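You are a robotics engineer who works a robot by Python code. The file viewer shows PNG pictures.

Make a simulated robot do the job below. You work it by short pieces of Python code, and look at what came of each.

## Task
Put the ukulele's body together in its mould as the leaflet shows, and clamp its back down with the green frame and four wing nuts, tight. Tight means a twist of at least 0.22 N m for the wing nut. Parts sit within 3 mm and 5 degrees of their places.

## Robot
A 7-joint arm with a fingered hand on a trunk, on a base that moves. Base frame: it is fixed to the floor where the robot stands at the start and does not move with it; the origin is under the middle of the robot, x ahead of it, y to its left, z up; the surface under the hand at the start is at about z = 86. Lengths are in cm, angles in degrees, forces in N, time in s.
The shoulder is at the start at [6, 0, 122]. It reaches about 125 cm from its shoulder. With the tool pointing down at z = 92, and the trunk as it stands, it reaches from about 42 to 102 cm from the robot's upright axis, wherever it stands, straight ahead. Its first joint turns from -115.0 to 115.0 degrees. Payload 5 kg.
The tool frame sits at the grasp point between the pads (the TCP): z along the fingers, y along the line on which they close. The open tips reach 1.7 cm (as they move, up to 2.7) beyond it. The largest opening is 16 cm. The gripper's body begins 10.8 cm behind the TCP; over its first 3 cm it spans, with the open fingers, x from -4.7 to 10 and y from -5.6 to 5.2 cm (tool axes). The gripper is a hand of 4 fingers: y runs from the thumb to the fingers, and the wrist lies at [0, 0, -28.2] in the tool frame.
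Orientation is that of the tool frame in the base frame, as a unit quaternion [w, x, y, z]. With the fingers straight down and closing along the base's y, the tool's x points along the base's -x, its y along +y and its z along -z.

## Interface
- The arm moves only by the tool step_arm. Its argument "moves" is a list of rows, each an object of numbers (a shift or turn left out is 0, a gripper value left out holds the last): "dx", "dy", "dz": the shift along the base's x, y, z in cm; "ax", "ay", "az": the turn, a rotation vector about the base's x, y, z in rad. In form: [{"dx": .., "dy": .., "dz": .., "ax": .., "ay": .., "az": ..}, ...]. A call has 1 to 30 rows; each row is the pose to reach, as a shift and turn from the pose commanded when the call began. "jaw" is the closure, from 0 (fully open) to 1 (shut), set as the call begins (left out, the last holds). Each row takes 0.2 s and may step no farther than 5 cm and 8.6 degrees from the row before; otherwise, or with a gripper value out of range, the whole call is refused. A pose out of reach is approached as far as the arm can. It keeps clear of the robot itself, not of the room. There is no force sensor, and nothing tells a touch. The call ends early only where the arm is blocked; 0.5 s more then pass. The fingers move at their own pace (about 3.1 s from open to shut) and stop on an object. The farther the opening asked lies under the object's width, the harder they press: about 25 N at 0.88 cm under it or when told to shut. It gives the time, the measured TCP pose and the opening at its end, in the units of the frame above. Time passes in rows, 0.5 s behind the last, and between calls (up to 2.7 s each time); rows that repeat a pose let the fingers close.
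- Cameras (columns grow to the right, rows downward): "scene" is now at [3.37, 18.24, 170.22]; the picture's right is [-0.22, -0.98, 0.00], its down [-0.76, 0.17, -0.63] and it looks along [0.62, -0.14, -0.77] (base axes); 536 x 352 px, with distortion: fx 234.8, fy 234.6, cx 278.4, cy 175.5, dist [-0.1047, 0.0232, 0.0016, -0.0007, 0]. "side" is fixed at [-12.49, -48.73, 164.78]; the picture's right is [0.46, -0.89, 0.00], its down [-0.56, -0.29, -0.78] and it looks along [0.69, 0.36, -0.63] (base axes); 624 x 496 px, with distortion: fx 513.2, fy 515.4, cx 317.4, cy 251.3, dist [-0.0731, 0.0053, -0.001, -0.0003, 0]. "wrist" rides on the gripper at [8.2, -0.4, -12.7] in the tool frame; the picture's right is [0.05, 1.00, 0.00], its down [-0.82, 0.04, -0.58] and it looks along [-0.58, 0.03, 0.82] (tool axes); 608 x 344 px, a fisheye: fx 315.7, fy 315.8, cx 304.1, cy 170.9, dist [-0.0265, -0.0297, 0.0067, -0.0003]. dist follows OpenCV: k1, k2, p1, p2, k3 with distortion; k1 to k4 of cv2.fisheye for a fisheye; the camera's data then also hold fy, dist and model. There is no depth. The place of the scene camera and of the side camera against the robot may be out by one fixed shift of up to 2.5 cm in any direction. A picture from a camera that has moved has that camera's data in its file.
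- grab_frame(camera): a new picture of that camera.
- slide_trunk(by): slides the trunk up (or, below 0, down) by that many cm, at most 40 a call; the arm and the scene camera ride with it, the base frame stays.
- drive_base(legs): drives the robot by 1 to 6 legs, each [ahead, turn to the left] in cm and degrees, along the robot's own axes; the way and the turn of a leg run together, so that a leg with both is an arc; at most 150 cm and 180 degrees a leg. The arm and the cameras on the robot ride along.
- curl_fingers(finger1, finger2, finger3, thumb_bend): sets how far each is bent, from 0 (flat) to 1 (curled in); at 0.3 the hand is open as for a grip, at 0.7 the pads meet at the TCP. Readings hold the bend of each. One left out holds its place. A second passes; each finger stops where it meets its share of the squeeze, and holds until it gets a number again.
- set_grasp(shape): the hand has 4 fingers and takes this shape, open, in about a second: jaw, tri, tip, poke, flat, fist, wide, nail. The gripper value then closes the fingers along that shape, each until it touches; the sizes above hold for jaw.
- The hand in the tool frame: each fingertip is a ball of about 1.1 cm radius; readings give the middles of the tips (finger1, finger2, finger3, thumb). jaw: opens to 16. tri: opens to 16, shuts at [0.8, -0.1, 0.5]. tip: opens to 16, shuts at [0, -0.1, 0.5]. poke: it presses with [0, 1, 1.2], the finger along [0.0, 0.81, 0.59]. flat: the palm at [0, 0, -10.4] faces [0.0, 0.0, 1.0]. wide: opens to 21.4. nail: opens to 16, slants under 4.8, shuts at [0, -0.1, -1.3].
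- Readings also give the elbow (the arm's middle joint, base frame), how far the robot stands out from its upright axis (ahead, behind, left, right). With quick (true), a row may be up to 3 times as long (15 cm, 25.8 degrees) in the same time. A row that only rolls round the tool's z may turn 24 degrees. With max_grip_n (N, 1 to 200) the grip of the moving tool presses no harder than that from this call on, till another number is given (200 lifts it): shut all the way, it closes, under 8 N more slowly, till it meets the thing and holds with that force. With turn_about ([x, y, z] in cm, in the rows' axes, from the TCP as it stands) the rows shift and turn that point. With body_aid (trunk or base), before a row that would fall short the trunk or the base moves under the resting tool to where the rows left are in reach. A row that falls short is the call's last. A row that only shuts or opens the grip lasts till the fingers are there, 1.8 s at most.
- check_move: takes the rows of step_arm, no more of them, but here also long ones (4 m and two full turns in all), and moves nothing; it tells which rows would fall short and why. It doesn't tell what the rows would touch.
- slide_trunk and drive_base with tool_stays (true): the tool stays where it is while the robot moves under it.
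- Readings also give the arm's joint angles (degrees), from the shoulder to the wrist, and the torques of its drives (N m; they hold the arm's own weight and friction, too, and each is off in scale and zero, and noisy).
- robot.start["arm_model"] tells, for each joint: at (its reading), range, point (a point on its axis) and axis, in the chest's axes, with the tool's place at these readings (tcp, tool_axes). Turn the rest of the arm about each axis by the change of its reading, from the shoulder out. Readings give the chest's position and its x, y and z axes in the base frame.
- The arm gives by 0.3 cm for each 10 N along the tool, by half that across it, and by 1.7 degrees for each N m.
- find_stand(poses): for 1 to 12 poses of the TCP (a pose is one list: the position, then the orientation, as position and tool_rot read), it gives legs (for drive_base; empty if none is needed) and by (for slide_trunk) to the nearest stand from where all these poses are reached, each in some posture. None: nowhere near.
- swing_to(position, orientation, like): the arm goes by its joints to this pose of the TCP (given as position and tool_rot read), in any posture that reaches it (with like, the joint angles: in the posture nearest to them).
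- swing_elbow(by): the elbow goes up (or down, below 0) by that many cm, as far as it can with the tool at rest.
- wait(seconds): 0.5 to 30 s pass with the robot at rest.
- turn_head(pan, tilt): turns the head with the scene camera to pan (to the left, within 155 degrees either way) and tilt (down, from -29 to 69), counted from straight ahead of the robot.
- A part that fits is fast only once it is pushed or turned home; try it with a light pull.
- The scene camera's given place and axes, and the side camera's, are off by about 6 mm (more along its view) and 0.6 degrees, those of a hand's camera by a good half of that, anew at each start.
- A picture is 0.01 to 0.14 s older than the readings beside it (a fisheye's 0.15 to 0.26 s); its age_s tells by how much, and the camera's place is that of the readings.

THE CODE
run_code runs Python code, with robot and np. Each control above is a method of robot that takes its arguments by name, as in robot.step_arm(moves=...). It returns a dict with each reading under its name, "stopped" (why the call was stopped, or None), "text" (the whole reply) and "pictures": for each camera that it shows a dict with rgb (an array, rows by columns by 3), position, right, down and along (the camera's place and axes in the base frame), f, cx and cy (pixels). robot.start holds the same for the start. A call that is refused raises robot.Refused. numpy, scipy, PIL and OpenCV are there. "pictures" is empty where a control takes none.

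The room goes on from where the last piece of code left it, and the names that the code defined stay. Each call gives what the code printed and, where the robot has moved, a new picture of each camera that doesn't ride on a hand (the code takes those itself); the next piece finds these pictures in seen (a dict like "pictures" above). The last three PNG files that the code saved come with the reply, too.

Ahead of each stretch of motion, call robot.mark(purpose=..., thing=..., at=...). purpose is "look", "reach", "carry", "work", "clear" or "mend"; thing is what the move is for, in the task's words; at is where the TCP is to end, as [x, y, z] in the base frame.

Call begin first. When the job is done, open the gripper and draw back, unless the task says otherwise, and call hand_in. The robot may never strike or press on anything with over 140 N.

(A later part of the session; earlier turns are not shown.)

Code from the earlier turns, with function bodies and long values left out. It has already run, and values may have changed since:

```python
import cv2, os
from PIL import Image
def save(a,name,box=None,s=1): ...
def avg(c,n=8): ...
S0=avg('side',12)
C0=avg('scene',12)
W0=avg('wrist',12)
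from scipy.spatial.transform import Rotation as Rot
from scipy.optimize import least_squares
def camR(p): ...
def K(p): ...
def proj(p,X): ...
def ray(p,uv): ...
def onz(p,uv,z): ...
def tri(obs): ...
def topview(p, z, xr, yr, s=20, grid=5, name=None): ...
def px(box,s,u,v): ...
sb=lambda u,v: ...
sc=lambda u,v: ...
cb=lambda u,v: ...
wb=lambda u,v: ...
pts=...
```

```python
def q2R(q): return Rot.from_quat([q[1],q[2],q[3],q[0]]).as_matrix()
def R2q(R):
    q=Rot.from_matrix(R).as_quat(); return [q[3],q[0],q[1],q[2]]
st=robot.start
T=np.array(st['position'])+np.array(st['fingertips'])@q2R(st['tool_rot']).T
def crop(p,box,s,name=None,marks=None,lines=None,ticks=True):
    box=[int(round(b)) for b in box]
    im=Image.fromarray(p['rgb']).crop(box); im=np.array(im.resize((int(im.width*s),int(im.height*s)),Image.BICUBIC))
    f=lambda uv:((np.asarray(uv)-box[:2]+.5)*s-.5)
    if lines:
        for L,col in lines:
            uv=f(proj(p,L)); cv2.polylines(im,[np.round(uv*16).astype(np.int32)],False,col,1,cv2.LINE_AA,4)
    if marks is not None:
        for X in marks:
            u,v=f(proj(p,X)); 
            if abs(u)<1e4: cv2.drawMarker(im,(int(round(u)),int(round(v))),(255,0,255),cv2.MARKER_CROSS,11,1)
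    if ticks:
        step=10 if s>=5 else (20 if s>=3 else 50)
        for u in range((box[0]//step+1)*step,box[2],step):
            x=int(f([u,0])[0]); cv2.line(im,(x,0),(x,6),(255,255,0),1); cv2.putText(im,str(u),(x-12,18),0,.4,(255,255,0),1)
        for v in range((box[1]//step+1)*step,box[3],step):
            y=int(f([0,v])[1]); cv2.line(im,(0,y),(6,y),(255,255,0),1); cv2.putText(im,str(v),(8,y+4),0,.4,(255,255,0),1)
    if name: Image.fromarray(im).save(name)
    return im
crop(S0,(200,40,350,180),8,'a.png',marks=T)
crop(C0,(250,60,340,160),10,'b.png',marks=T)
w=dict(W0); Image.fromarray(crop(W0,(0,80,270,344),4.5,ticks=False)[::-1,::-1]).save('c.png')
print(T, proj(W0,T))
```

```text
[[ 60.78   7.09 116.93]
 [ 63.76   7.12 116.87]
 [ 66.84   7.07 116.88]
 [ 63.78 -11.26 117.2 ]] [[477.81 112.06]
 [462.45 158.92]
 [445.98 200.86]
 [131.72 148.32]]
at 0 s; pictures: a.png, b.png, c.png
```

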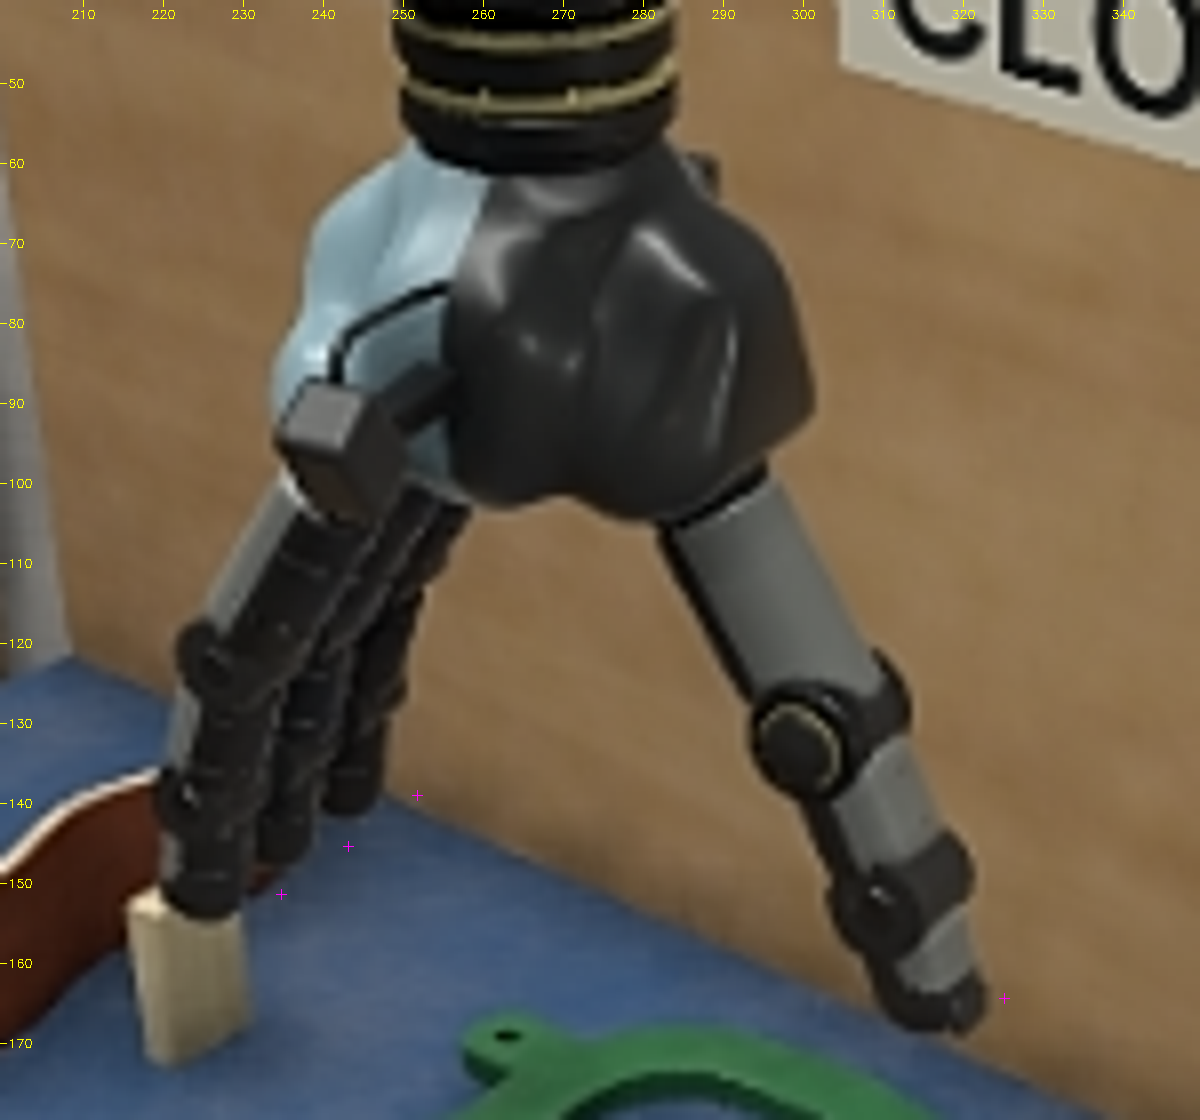

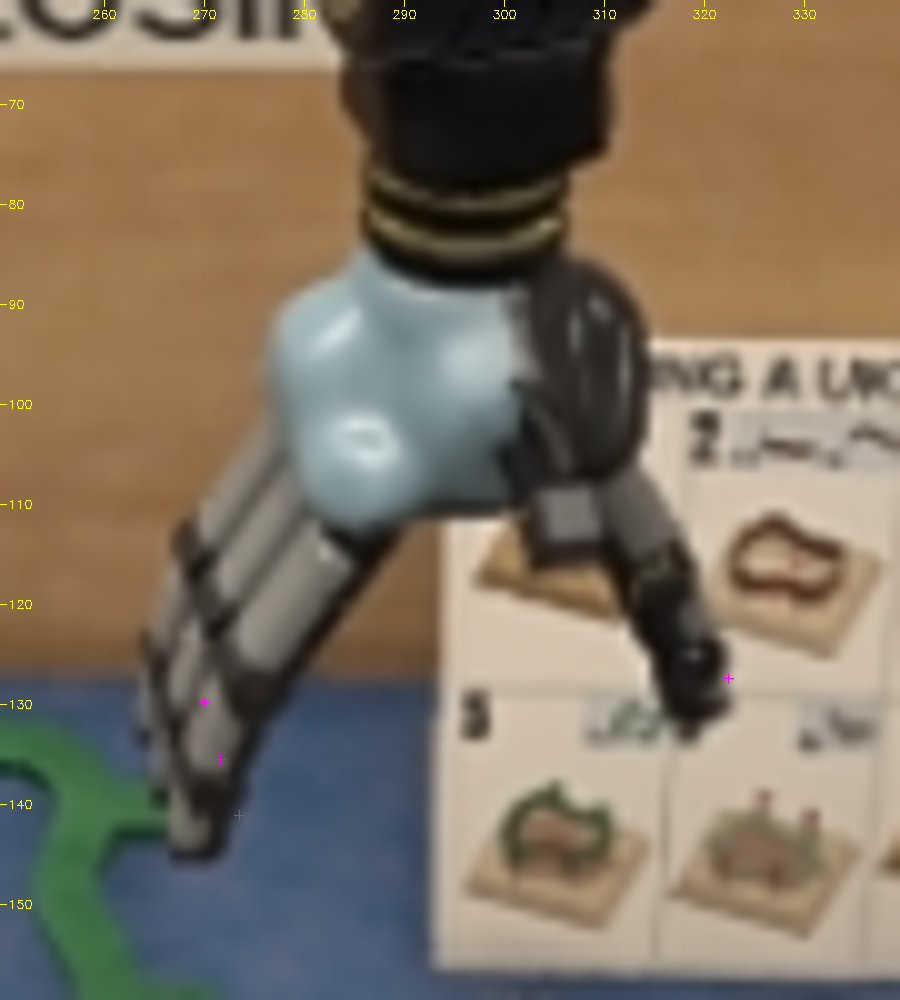

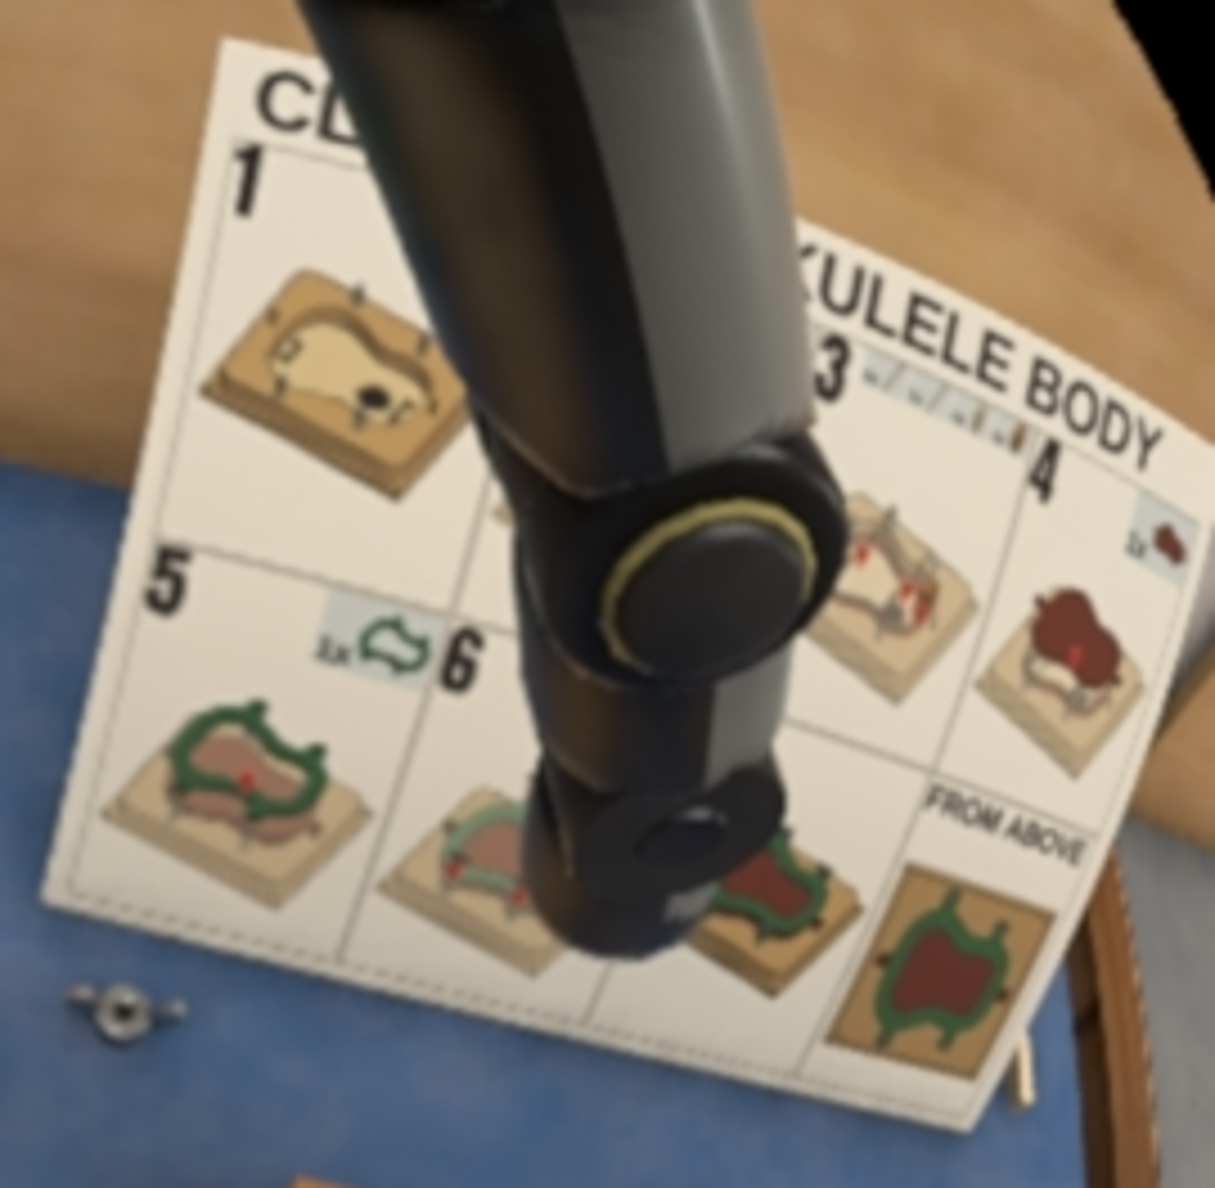

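```python
PIC={'S0':S0,'C0':C0,'W0':W0}
for k,c in [('S0','side'),('C0','scene'),('W0','wrist')]: PIC[k]['cam']=c
W0['tcp']=np.array(st['position']); W0['R']=q2R(st['tool_rot'])
OBS={}
nm={id(v):k for k,v in PIC.items()}
for k,o in pts.items(): OBS[k]={nm[id(p)]:np.array(uv) for p,uv in o}
sa=lambda u,v:px((55,125),7,u,v); wb2=lambda u,v:px((420,0),6,u,v); cc=lambda u,v:px((0,90),6,u,v)
OBS['backhole_tail']={'S0':sa(249,409),'W0':wb2(1040,818),'C0':cc(803,660)}
OBS['backhole_neck']={'W0':wb2(634,463),'C0':cb(408,489)}
OBS['pinL']['W0']=wb2(672,311)
OBS['pinL_base']={'S0':sb(455,470),'W0':wb2(591,269),'C0':cb(478,492)}
OBS['stud_far_L']['W0']=wb2(164,697)
OBS['leaf_BL']={'S0':sc(421,36),'W0':wb(520,287),'C0':cb(773,305)}
OBS['leaf_BR']={'S0':sc(1033,360),'W0':wb(110,185)}
OBS['leaf_TL']={'S0':px((325,110),5,266,58),'W0':wb(441,668)}
OBS['sideR_corner']={'S0':sc(694,401),'C0':cb(1037,401),'W0':wb(181,68)}
del OBS['sideR_corner']['W0']
OBS['screwNR']={'S0':sb(626,1049),'C0':cb(833,681)}
OBS['sideL_top']={'S0':sa(701,169),'C0':cc(948,413)}
OBS['sideL_bot']={'S0':sa(728,303),'C0':cc(977,461)}
KNOWN=[(T[0],'S0',(225.2,149.3)),(T[1],'S0',(234.2,143.2)),(T[2],'S0',(243,137)),(T[3],'S0',(315.7,162.8)),(T[0],'C0',(269.2,143)),(T[3],'C0',(319,129.3))]
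CAL=np.zeros(21)  # shift3, side6, scene6, wrist6
PP={}
def fix(p,cal=None,pp=None):
    if cal is None: cal=CAL
    q=dict(p); R=camR(p); pos=np.array(p['position'],float)
    o={'side':3,'scene':9,'wrist':15}[p['cam']]
    pos=pos+R@cal[o:o+3]+(cal[:3] if p['cam']!='wrist' else 0)
    R=R@Rot.from_rotvec(np.radians(cal[o+3:o+6])).as_matrix()
    if pp is None: pp=p.get('pp')
    if pp is not None:
        pos=pos+pp[:3]; R=Rot.from_rotvec(np.radians(pp[3:])).as_matrix()@R
    q['position']=pos; q['right'],q['down'],q['along']=R.T
    return q
ZC={}  # name->z group
EXTRA=[]
def BA(verbose=True,ppsig=(0.04,0.08)):
    global CAL,X3
    names=[k for k in OBS if len(OBS[k])>=2]
    wp=sorted({k for n in names for k in OBS[n] if PIC[k]['cam']=='wrist'})
    X0=np.array([tri([(fix(PIC[k]),uv) for k,uv in OBS[n].items()])[0] for n in names])
    sig=np.r_[[1.3]*3,[.4,.4,.6,.4,.4,.4]*2,[.25,.25,.35,.25,.25,.25]]
    bypic={}
    for i,n in enumerate(names):
        for k,uv in OBS[n].items(): bypic.setdefault(k,[]).append((i,uv))
    def res(v):
        cal=v[:21]; pp=v[21:21+6*len(wp)].reshape(-1,6); X=v[21+6*len(wp):].reshape(-1,3)
        F={k:fix(PIC[k],cal,pp[wp.index(k)] if k in wp else None) for k in set(bypic)|{k[1] for k in KNOWN}}
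        r=[cal/sig,(pp/np.repeat(ppsig,3)).ravel()]
        for k,L in bypic.items():
            r.append(((proj(F[k],X[[i for i,_ in L]])-np.array([uv for _,uv in L]))/0.5).ravel())
        for Xk,k,uv in KNOWN: r.append((proj(F[k],Xk)-uv)/0.9)
        D=dict(zip(names,X))
        for f in EXTRA: r.append(np.atleast_1d(f(D)))
        return np.concatenate(r)
    s=least_squares(res,np.r_[CAL,np.zeros(6*len(wp)),X0.ravel()],loss='soft_l1',f_scale=2)
    CAL=s.x[:21]
    for i,k in enumerate(wp): PIC[k]['pp']=s.x[21+6*i:27+6*i]
    X3=dict(zip(names,s.x[21+6*len(wp):].reshape(-1,3)))
    sd=np.sqrt(np.diag(np.linalg.inv(s.jac.T@s.jac)))
    print('CAL',CAL[:3],CAL[3:9],CAL[9:15],CAL[15:],'sd',sd[15:21])
    if verbose:
        SD=sd[21+6*len(wp):].reshape(-1,3)
        for i,n in enumerate(names): print(n,X3[n],SD[i],{k:tuple(np.round(proj(fix(PIC[k]),X3[n])-uv,1).tolist()) for k,uv in OBS[n].items()})
        for k in wp: print(k,PIC[k]['pp'])
EXTRA=[lambda D:(np.array([D[k][2] for k in['stud_far_L','stud_far_R','stud_near_L']])-D['stud_near_R'][2])/.03,
       lambda D:(np.array([D[k][2] for k in['frameholeNR','frameholeFR','frameholeFL']])-D['frameholeNL'][2])/.03,
       lambda D:(np.array([D[k][2] for k in['leaf_BL','leaf_BR','sideR_corner']])-D['sideL_bot'][2])/.15,
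       lambda D:(D['pinL']-D['pinL_base'])[:2]/.05]
BA()
topview(fix(S0),86,(30,125),(-60,75),10,name='a.png')
topview(fix(C0),86,(30,125),(-60,75),10,name='b.png')
```

```text
CAL [ 0.84 -1.28 -0.1 ] [-0.05  0.29  0.06 -0.02  0.18 -0.04] [ 0.03 -0.36 -0.04 -0.21  0.07  0.27] [-0.05 -0.3   0.04 -0.07  0.18 -0.15] sd [0.16 0.17 0.22 0.2  0.18 0.19]
stud_far_L [69.57 16.63 96.5 ] [0.29 0.24 0.28] {'S0': (-0.2, -0.3), 'C0': (-0.4, -1.0), 'W0': (-0.2, -0.3)}
stud_far_R [63.51  3.37 96.51] [0.25 0.17 0.28] {'S0': (-0.0, 0.3), 'C0': (-0.1, -0.1), 'W0': (0.0, 0.1)}
stud_near_L [42.72 23.93 96.5 ] [0.25 0.3  0.28] {'S0': (0.1, -0.3), 'C0': (0.1, 0.4)}
stud_near_R [41.42  9.15 96.5 ] [0.24 0.22 0.28] {'S0': (-0.0, 0.2), 'C0': (-0.1, -0.3)}
pinL [58.37 28.93 95.31] [0.25 0.33 0.33] {'S0': (-0.1, -0.1), 'C0': (-0.0, -0.1), 'W0': (-0.1, -0.1)}
pinR [50.22 -2.   95.37] [0.29 0.2  0.36] {'S0': (-0.1, 0.2), 'C0': (0.0, -0.5)}
frameholeNR [80.47  4.64 87.34] [0.38 0.2  0.43] {'S0': (-0.0, 0.1), 'C0': (-0.0, 0.1), 'W0': (-0.0, 0.1)}
frameholeFR [95.2   3.42 87.34] [0.52 0.22 0.43] {'S0': (-0.1, -0.2), 'W0': (-0.1, -0.0)}
frameholeFL [100.47  25.38  87.34] [0.59 0.38 0.43] {'S0': (-0.3, 0.4), 'C0': (0.1, 0.3), 'W0': (-0.1, 0.4)}
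frameholeNL [87.44 31.58 87.34] [0.51 0.42 0.43] {'S0': (-0.0, 0.0), 'C0': (0.0, -0.1)}
hole [53.11  8.65 87.74] [0.31 0.26 0.43] {'S0': (0.1, -0.1), 'C0': (-0.0, 0.4)}
screwFR [65.45 -9.17 87.93] [0.28 0.17 0.39] {'S0': (0.1, -0.0), 'W0': (0.1, -0.1)}
nut0 [ 76.27 -10.49  87.39] [0.35 0.17 0.41] {'S0': (-0.2, 0.1), 'C0': (0.4, 0.1), 'W0': (0.0, 0.2)}
nut1 [ 61.86 -25.21  87.03] [0.27 0.22 0.39] {'S0': (-0.1, 0.0), 'C0': (0.0, -0.0), 'W0': (-0.0, 0.1)}
nut2 [ 51.24 -21.07  86.96] [0.33 0.22 0.47] {'S0': (-0.1, 0.1), 'C0': (0.0, -0.3)}
nut3 [ 38.08 -20.23  87.13] [0.31 0.23 0.45] {'S0': (-0.0, 0.0), 'C0': (0.0, -0.1)}
backhole_tail [72.17 67.43 86.59] [0.44 0.75 0.5 ] {'S0': (0.2, 0.1), 'W0': (0.1, -0.3), 'C0': (-0.4, -0.5)}
backhole_neck [64.16 37.02 86.26] [0.31 0.46 0.49] {'W0': (0.0, 0.1), 'C0': (0.1, 0.1)}
pinL_base [58.37 28.93 91.85] [0.25 0.33 0.35] {'S0': (0.3, 0.0), 'W0': (0.1, -0.0), 'C0': (-0.2, 0.0)}
leaf_BL [81.18 -7.88 86.43] [0.39 0.18 0.42] {'S0': (0.4, -0.3), 'W0': (0.2, -0.1), 'C0': (0.1, 0.4)}
leaf_BR [ 70.6  -48.47  86.47] [0.36 0.39 0.42] {'S0': (0.2, -0.1), 'W0': (0.2, -0.2)}
leaf_TL [ 95.64 -11.44 112.47] [0.51 0.19 0.26] {'S0': (-0.0, 0.3), 'W0': (-0.0, 0.2)}
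sideR_corner [ 59.87 -33.43  86.43] [0.33 0.27 0.43] {'S0': (0.1, -0.2), 'C0': (-0.1, 0.5)}
screwNR [33.6  -0.63 87.73] [0.3  0.23 0.41] {'S0': (-0.1, 0.1), 'C0': (0.0, -0.3)}
sideL_top [88.8  55.72 92.62] [0.73 0.75 0.56] {'S0': (-0.0, 0.0), 'C0': (0.0, -0.1)}
sideL_bot [88.71 55.61 86.43] [0.6  0.66 0.42] {'S0': (0.0, -0.7), 'C0': (0.3, 0.7)}
W0 [-0.   -0.   -0.    0.01 -0.01  0.02]
at 0 s; pictures: a.png, b.png
```

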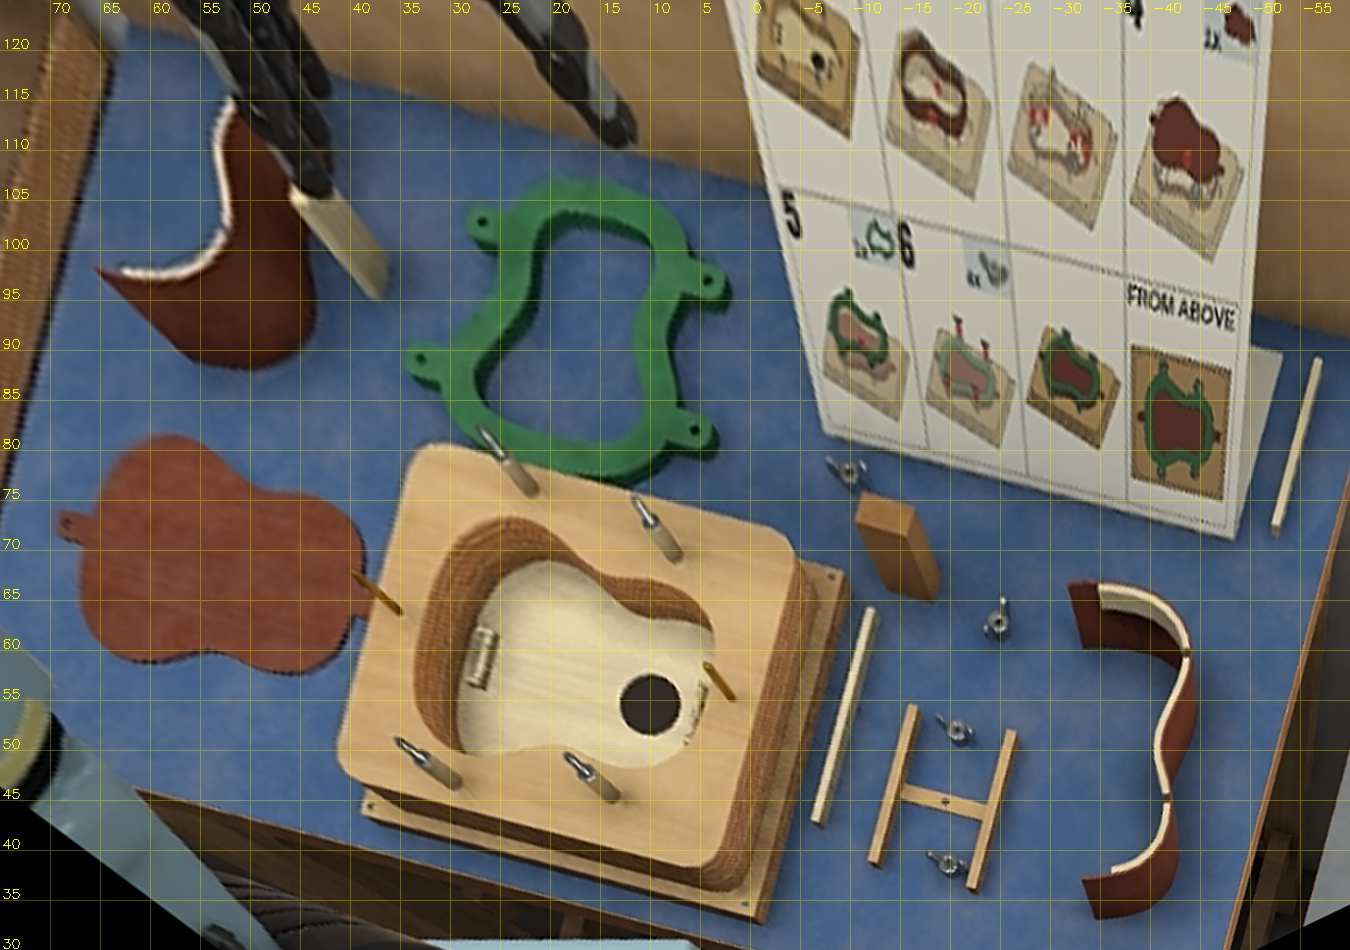

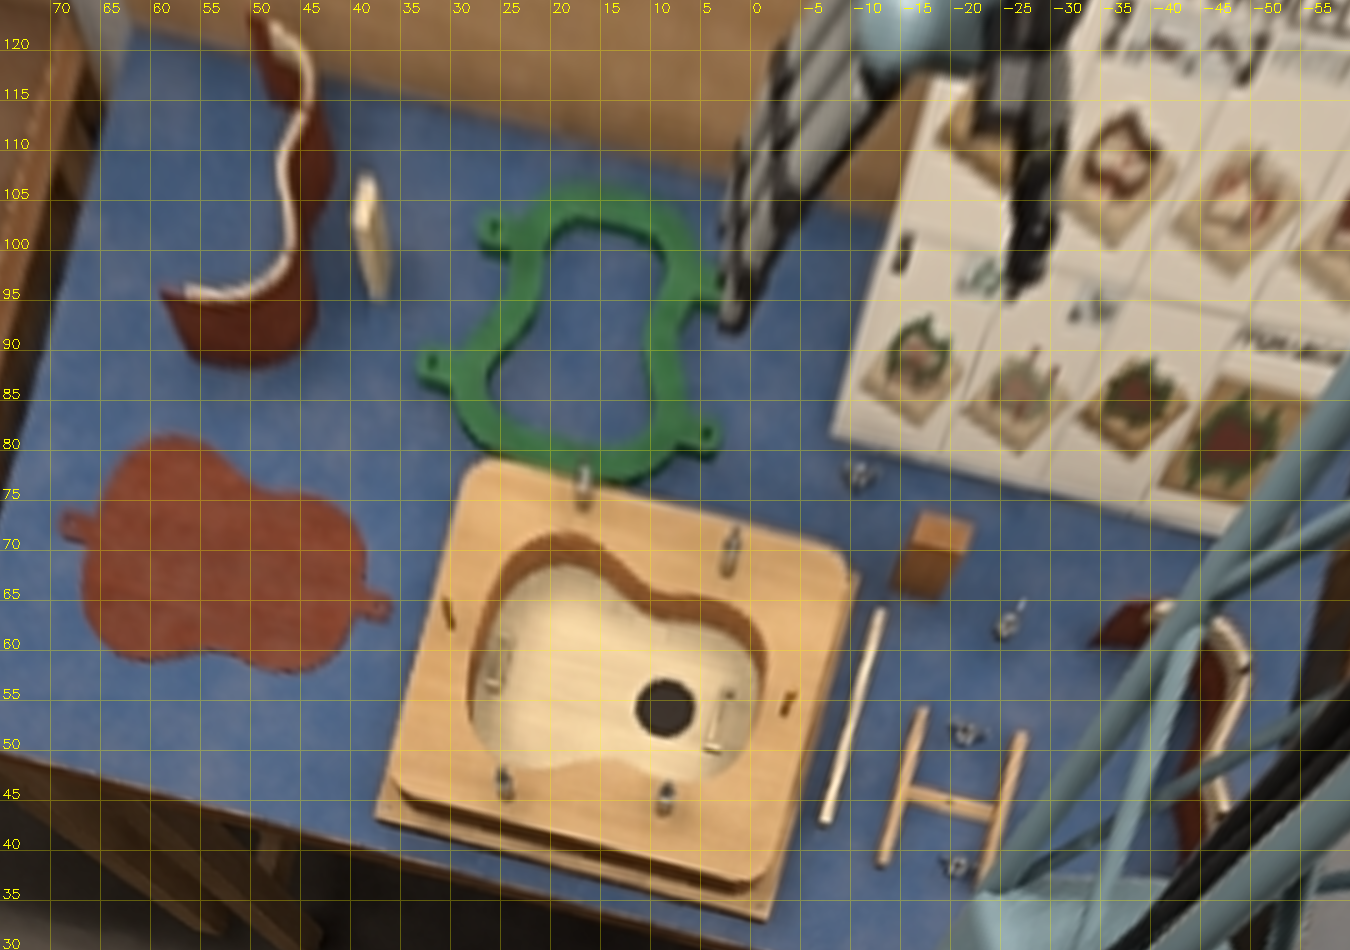

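```python
topview(fix(S0),92.5,(28,68),(-55,-25),28,name='a.png')
a=topview(fix(C0),92.5,(84,120),(32,60),24); b=topview(fix(S0),92.5,(84,120),(32,60),24)
Image.fromarray(np.hstack([a,b])).save('b.png')
topview(fix(S0),91.85,(35,75),(-8,36),28,name='c.png')
```

```text
at 0 s; pictures: a.png, b.png, c.png
```

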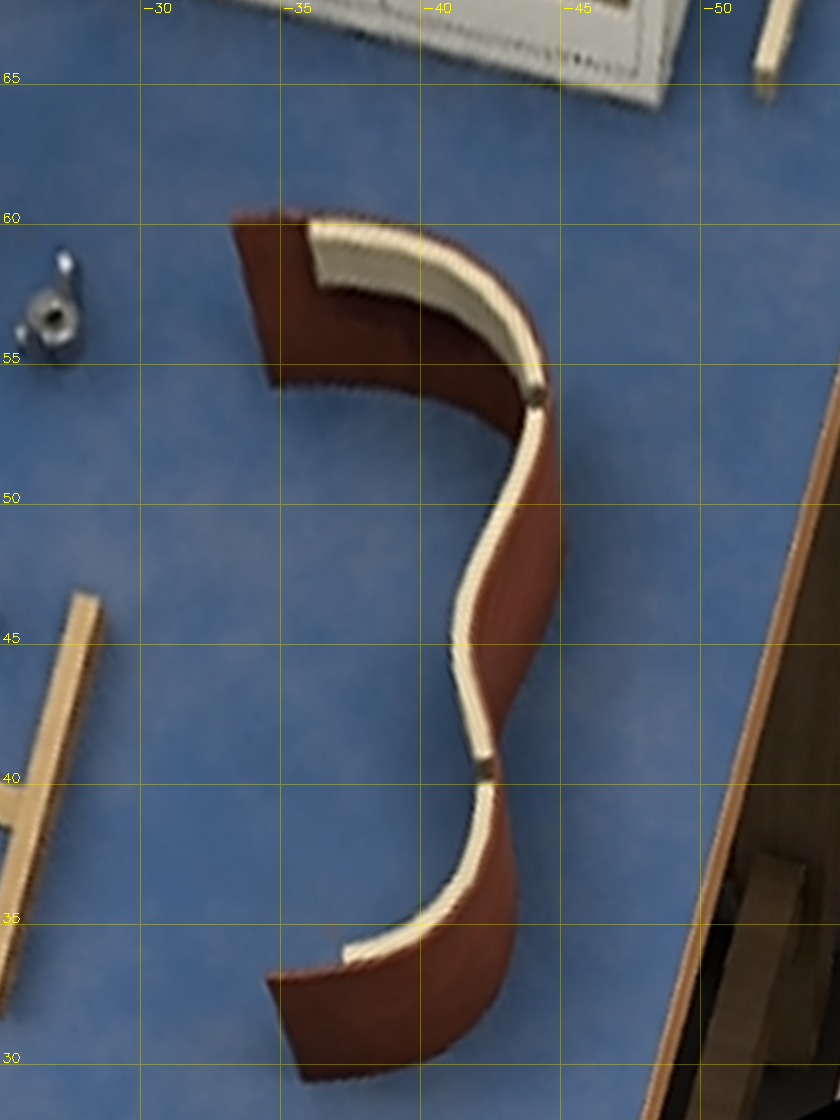

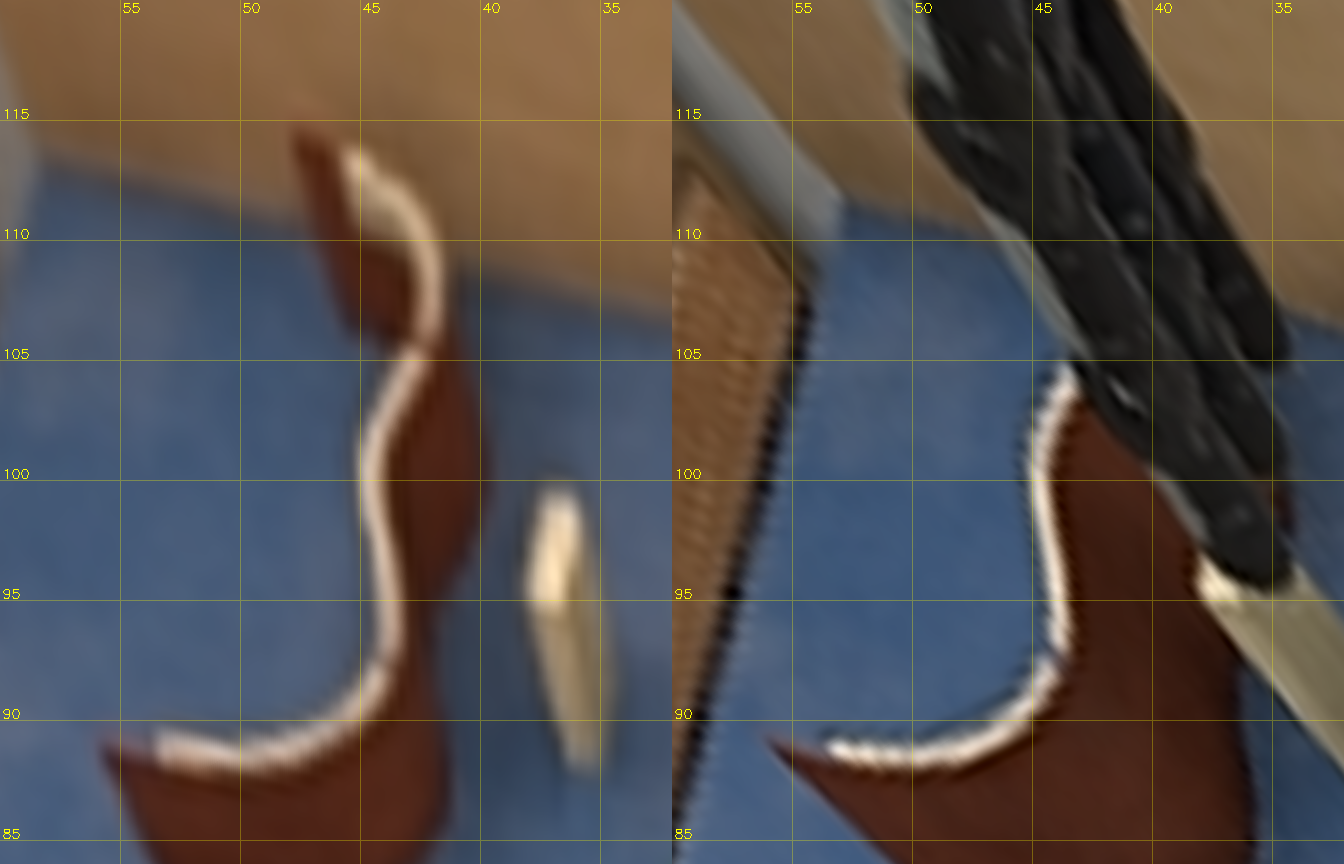

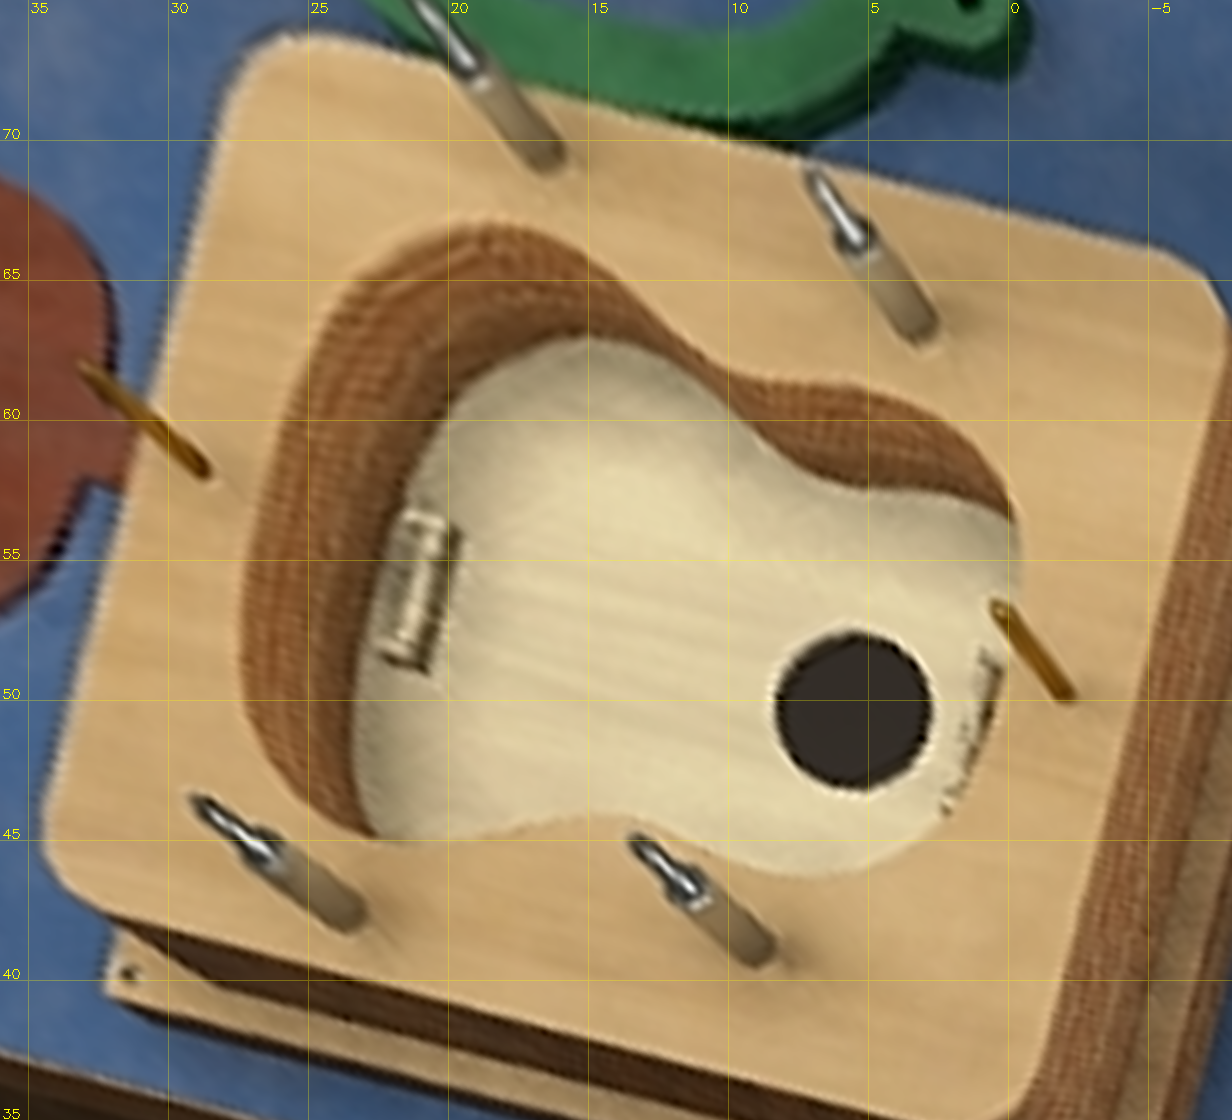

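```python
crop(S0,(0,250,260,496),4.5,'a.png')
crop(C0,(80,220,460,352),3.5,'b.png')
for z in [112,108,104,100,90,60,40,30]:
    print(z,onz(fix(C0),(240.5,298),z),onz(fix(C0),(350,272),z),onz(fix(S0),(162,362),z),onz(fix(S0),(64,314),z))
def Rdown(yaw):  # yaw 0: tool x -> -X, y -> +Y
    return Rot.from_euler('z',yaw,degrees=True).as_matrix()@np.diag([-1.,1,-1])
def pose(p,R): return list(map(float,p))+list(map(float,R2q(R)))
print(robot.find_stand(poses=[pose([101,44,92],Rdown(-17.4))]))
print(robot.find_stand(poses=[pose([101,44,92],Rdown(-17.4)),pose([46,14,93],Rdown(-105)),pose([97,37,92],Rdown(-17))]))
print(robot.find_stand(poses=[pose([41.4,9.1,96],Rdown(0)),pose([38,-20,87],Rdown(0)),pose([42.7,24,96],Rdown(0))]))
```

```text
112 [ 17.29  22.98 112.  ] [ 17.07  -3.88 112.  ] [ 16.76 -13.04 112.  ] [ 16.86   5.26 112.  ]
108 [ 18.17  23.4  108.  ] [ 17.94  -5.3  108.  ] [ 18.94 -10.22 108.  ] [ 19.04   9.47 108.  ]
104 [ 19.05  23.81 104.  ] [ 18.8   -6.73 104.  ] [ 21.12  -7.39 104.  ] [ 21.23  13.69 104.  ]
100 [ 19.93  24.23 100.  ] [ 19.67  -8.15 100.  ] [ 23.3   -4.57 100.  ] [ 23.42  17.91 100.  ]
90 [22.12 25.28 90.  ] [ 21.83 -11.7   90.  ] [28.75  2.48 90.  ] [28.88 28.45 90.  ]
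60 [28.72 28.41 60.  ] [ 28.32 -22.37  60.  ] [45.09 23.65 60.  ] [45.27 60.09 60.  ]
40 [33.12 30.5  40.  ] [ 32.64 -29.48  40.  ] [55.98 37.76 40.  ] [56.2  81.18 40.  ]
30 [35.31 31.54 30.  ] [ 34.8  -33.04  30.  ] [61.42 44.82 30.  ] [61.67 91.72 30.  ]
{'stopped': None, 'text': 'legs: [[0.0, 45.0], [31.82, 0.0], [0.0, -45.0]]\nby: 0.0', 'legs': [[0.0, 45.0], [31.82, 0.0], [0.0, -45.0]], 'by': 0.0, 'pictures': {}}
{'stopped': None, 'text': 'legs: [[0.0, 59.0], [43.73, 0.0], [0.0, -59.0]]\nby: 20.0', 'legs': [[0.0, 59.0], [43.73, 0.0], [0.0, -59.0]], 'by': 20.0, 'pictures': {}}
{'stopped': None, 'text': 'legs: []\nby: 0.0', 'legs': [], 'by': 0.0, 'pictures': {}}
at 0 s; pictures: scene, side, a.png, b.png
```

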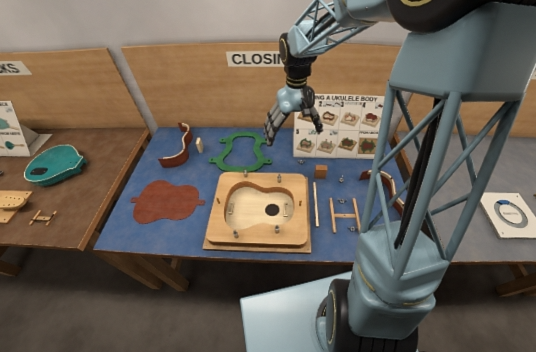

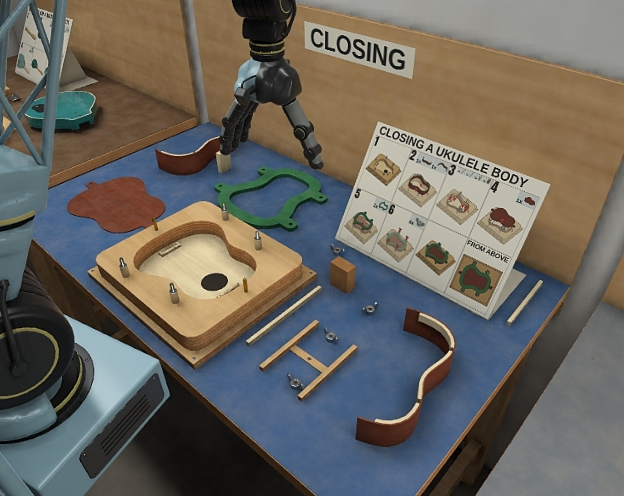

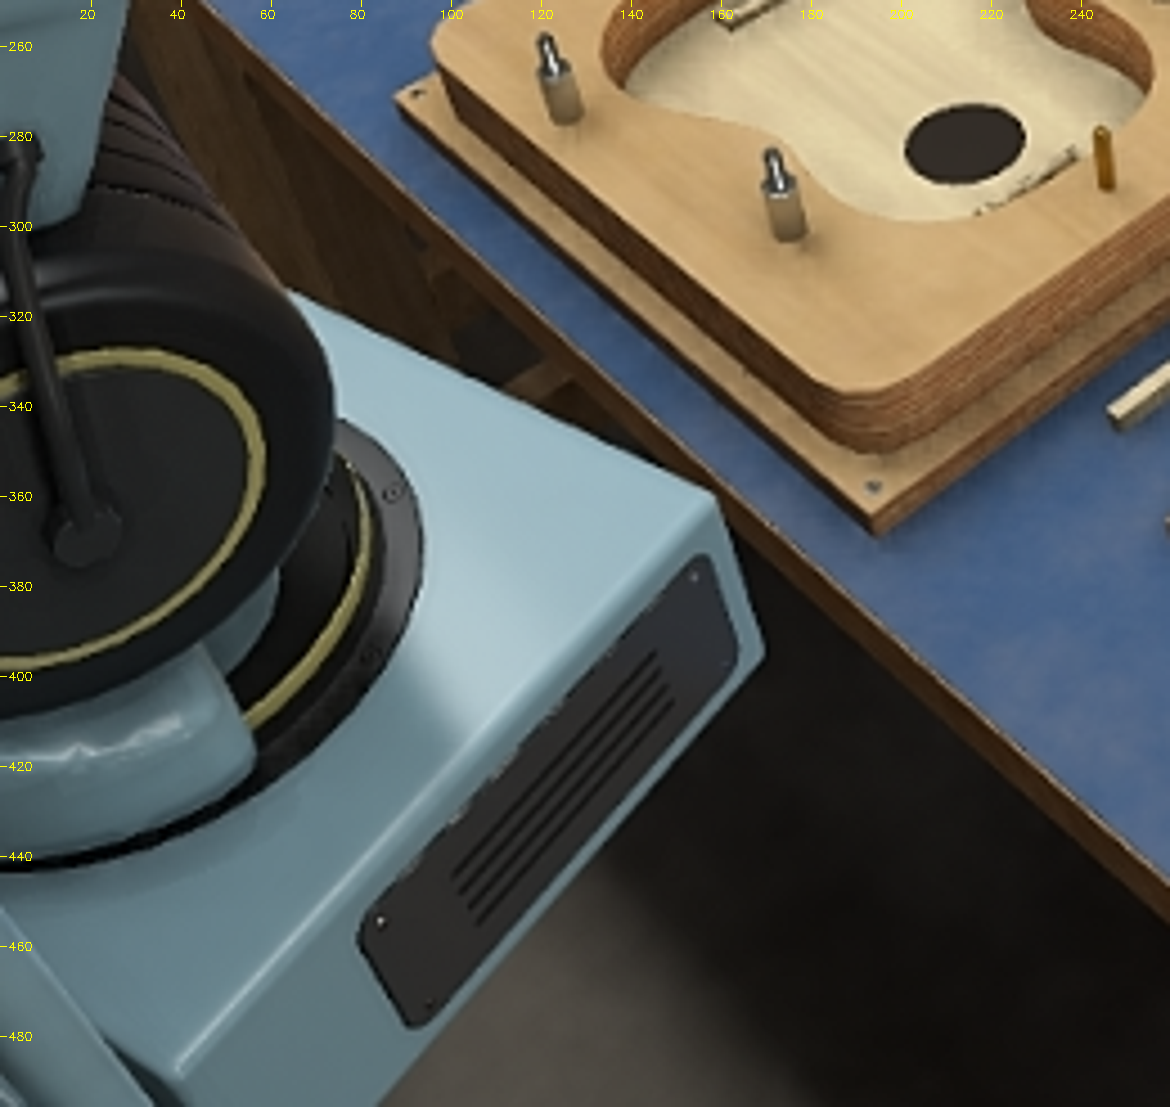

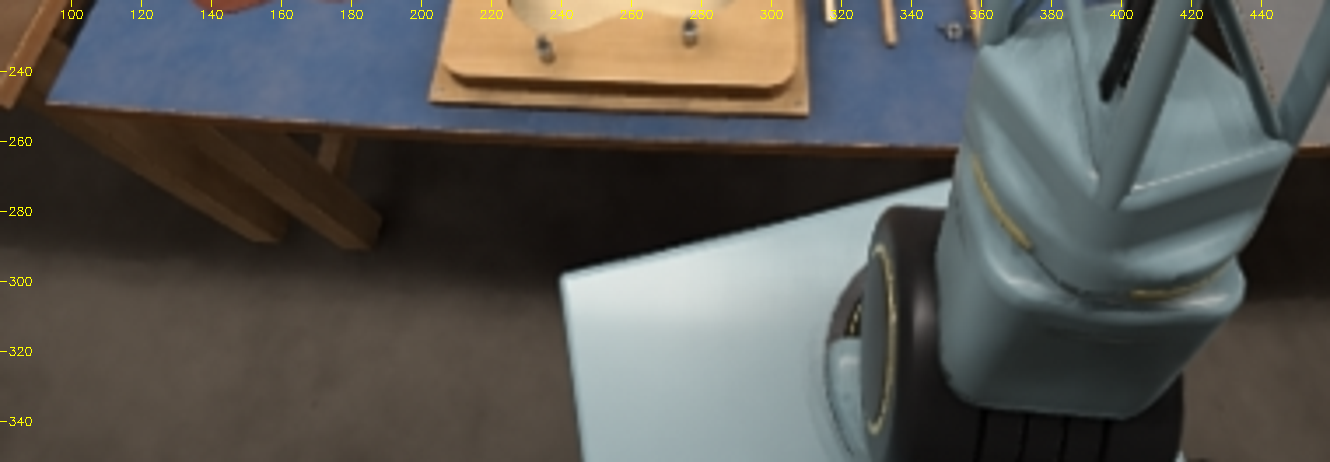

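```python
from scipy.spatial.transform import Slerp
CMD={'p':np.array([63.8,-1.95,117.62]),'R':Rdown(0)}
LAST=dict(st)
def yaw_of(R): return np.degrees(np.arctan2(-R[1,0],-R[0,0]))
def show(r):
    R=q2R(r['tool_rot']); e=np.degrees(Rot.from_matrix(R@CMD['R'].T).as_rotvec())
    print('t %.1f'%r['t'],'pos',np.array(r['position']),'err',np.array(r['position'])-CMD['p'],'roterr',e,'gap',r['finger_gap'],'stopped',r['stopped'])
    print('   q',r['joint angles'],'tau',r['joint torques'])
    print('   tips',r['fingertips'],'bend',r['bend'])
def mkrows(poses):
    rows=[]
    for p,R in poses:
        d=p-CMD['p']; a=Rot.from_matrix(R@CMD['R'].T).as_rotvec()
        rows.append(dict(dx=float(d[0]),dy=float(d[1]),dz=float(d[2]),ax=float(a[0]),ay=float(a[1]),az=float(a[2])))
    return rows
def send(poses,quiet=False,**kw):
    global LAST
    for i in range(0,len(poses),30):
        ch=poses[i:i+30]
        r=robot.step_arm(moves=mkrows(ch),**kw); LAST=r
        CMD['p'],CMD['R']=ch[-1][0].copy(),ch[-1][1].copy()
        if r['stopped']:
            print('STOPPED',r['text']); break
    if not quiet: show(r)
    return r
def path(wps,v=4.0,w=7.5,blend=4.0,vend=None,acc=1.3):
    """smooth path from CMD through waypoints [(p,R)], corners rounded; v cm/row, w deg/row"""
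    Ps=[CMD['p']]+[np.array(p,float) for p,R in wps]; Rs=[CMD['R']]
    for p,R in wps: Rs.append(Rs[-1] if R is None else R)
    seg=[max(np.linalg.norm(Ps[i+1]-Ps[i]),np.degrees(Rot.from_matrix(Rs[i+1]@Rs[i].T).magnitude())*v/w,1e-4) for i in range(len(wps))]
    S=np.r_[0,np.cumsum(seg)]; L=S[-1]; Ps=np.array(Ps); sl=Slerp(S,Rot.from_matrix(np.array(Rs)))
    def at(s):
        h=min(blend,s,L-s) if len(wps)>1 else 0
        ss=np.clip(s+np.linspace(-h,h,9),0,L)
        p=np.stack([np.interp(ss,S,Ps[:,k]) for k in range(3)],1).mean(0)
        return p,sl(ss).mean().as_matrix()
    g=np.linspace(0,L,2001); gm=(g[1:]+g[:-1])/2
    a2=acc if vend is None else vend
    vel=np.minimum(v,np.minimum(np.sqrt(2*acc*gm),np.sqrt(2*a2*(L-gm))))
    t=np.r_[0,np.cumsum(np.diff(g)/vel)]; n=max(1,int(np.ceil(t[-1])))
    return [at(s) for s in np.interp(np.arange(1,n+1)/n*t[-1],t,g)]
def go(p,R=None,via=(),gap=None,hold=0,v=4.0,w=7.5,blend=4.0,vend=None,acc=1.3,**kw):
    ps=path(list(via)+[(p,R)],v,w,blend,vend,acc); ps+= [ps[-1]]*hold
    if gap is not None: kw['jaw']=float(np.clip(1-gap/16,0,1))
    return send(ps,**kw)
def snap(name,cam='wrist',n=4):
    p=avg(cam,n); p['cam']=cam; p['tcp']=np.array(LAST['position']); p['R']=q2R(LAST['tool_rot']); p['tips']=np.array(LAST['fingertips']); PIC[name]=p; return p
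robot.mark(purpose='reach',thing='right-hand side of the body',at=[45.3,-41.5,92])
go([54,-24,111],Rdown(1))
W1=snap('W1'); S1=snap('S1','side')
crop(W1,(0,0,608,344),2.3,'a.png')
r=robot.grab_frame(camera='wrist'); print(r.keys())
```

```text
t 2.5 pos [ 53.84 -24.1  110.98] err [-0.16 -0.1  -0.02] roterr [0.   0.   0.15] gap 16.0 stopped None
   q [38.7, 16.6, 13.8, 119.0, -5.6, 45.0, -112.6] tau [0.27, -30.78, 1.16, -12.89, -0.21, 0.03, 0.03]
   tips [[2.95, 8.98, 0.62], [0.03, 9.04, 0.54], [-2.96, 8.97, 0.58], [0.03, -9.3, 0.39]] bend [0.3, 0.3, 0.3, 0.3]
dict_keys(['stopped', 'text', 'taken', 'pictures'])
at 2 s; pictures: scene, side, a.png
```

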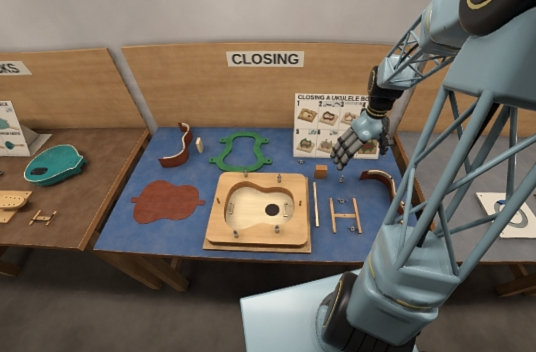

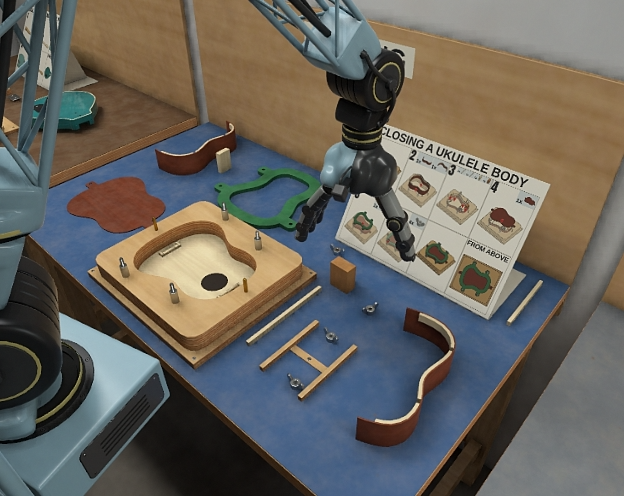

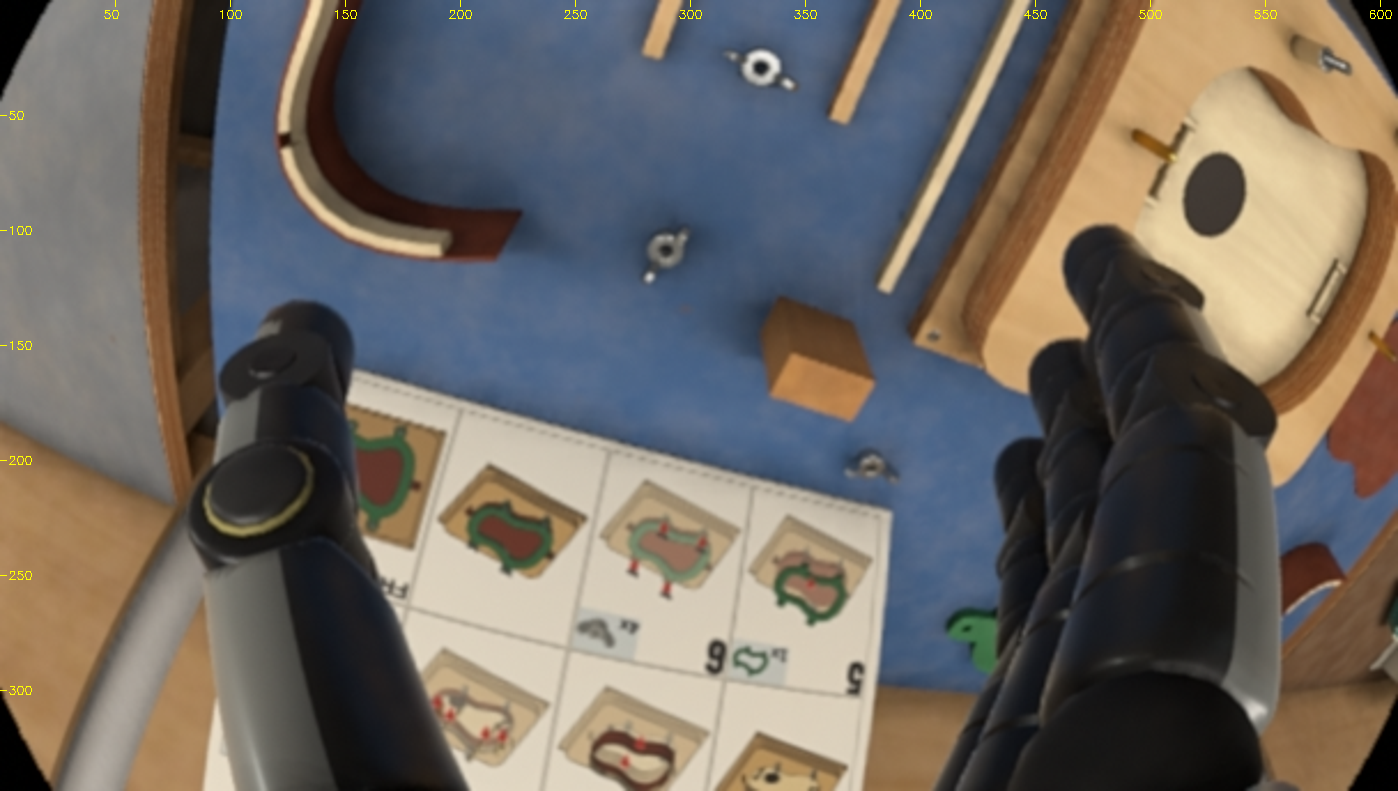

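```python
go([45.5,-41.5,98.5],Rdown(2.5),via=[([47,-38.5,104],None)],gap=4.6,hold=1)
W2=snap('W2'); S2=snap('S2','side')
crop(W2,(0,0,608,344),2.3,'a.png')
crop(S2,(330,230,510,460),5,'b.png')
crop(W1,(260,0,440,220),5.5,'c.png')
```

```text
t 5.0 pos [ 45.57 -41.46  98.39] err [ 0.07  0.04 -0.11] roterr [ 0.12 -0.23 -0.32] gap 4.77 stopped None
   q [54.0, 30.4, 9.2, 117.2, -8.2, 32.9, -131.5] tau [-0.11, -40.44, 1.33, -10.87, -0.05, -0.06, -0.04]
   tips [[2.97, 3.15, 0.61], [0.06, 3.01, 0.61], [-3.04, 3.13, 0.53], [0.02, -3.65, 0.23]] bend [0.6, 0.6, 0.6, 0.57]
at 5 s; pictures: scene, side, a.png, b.png, c.png
```

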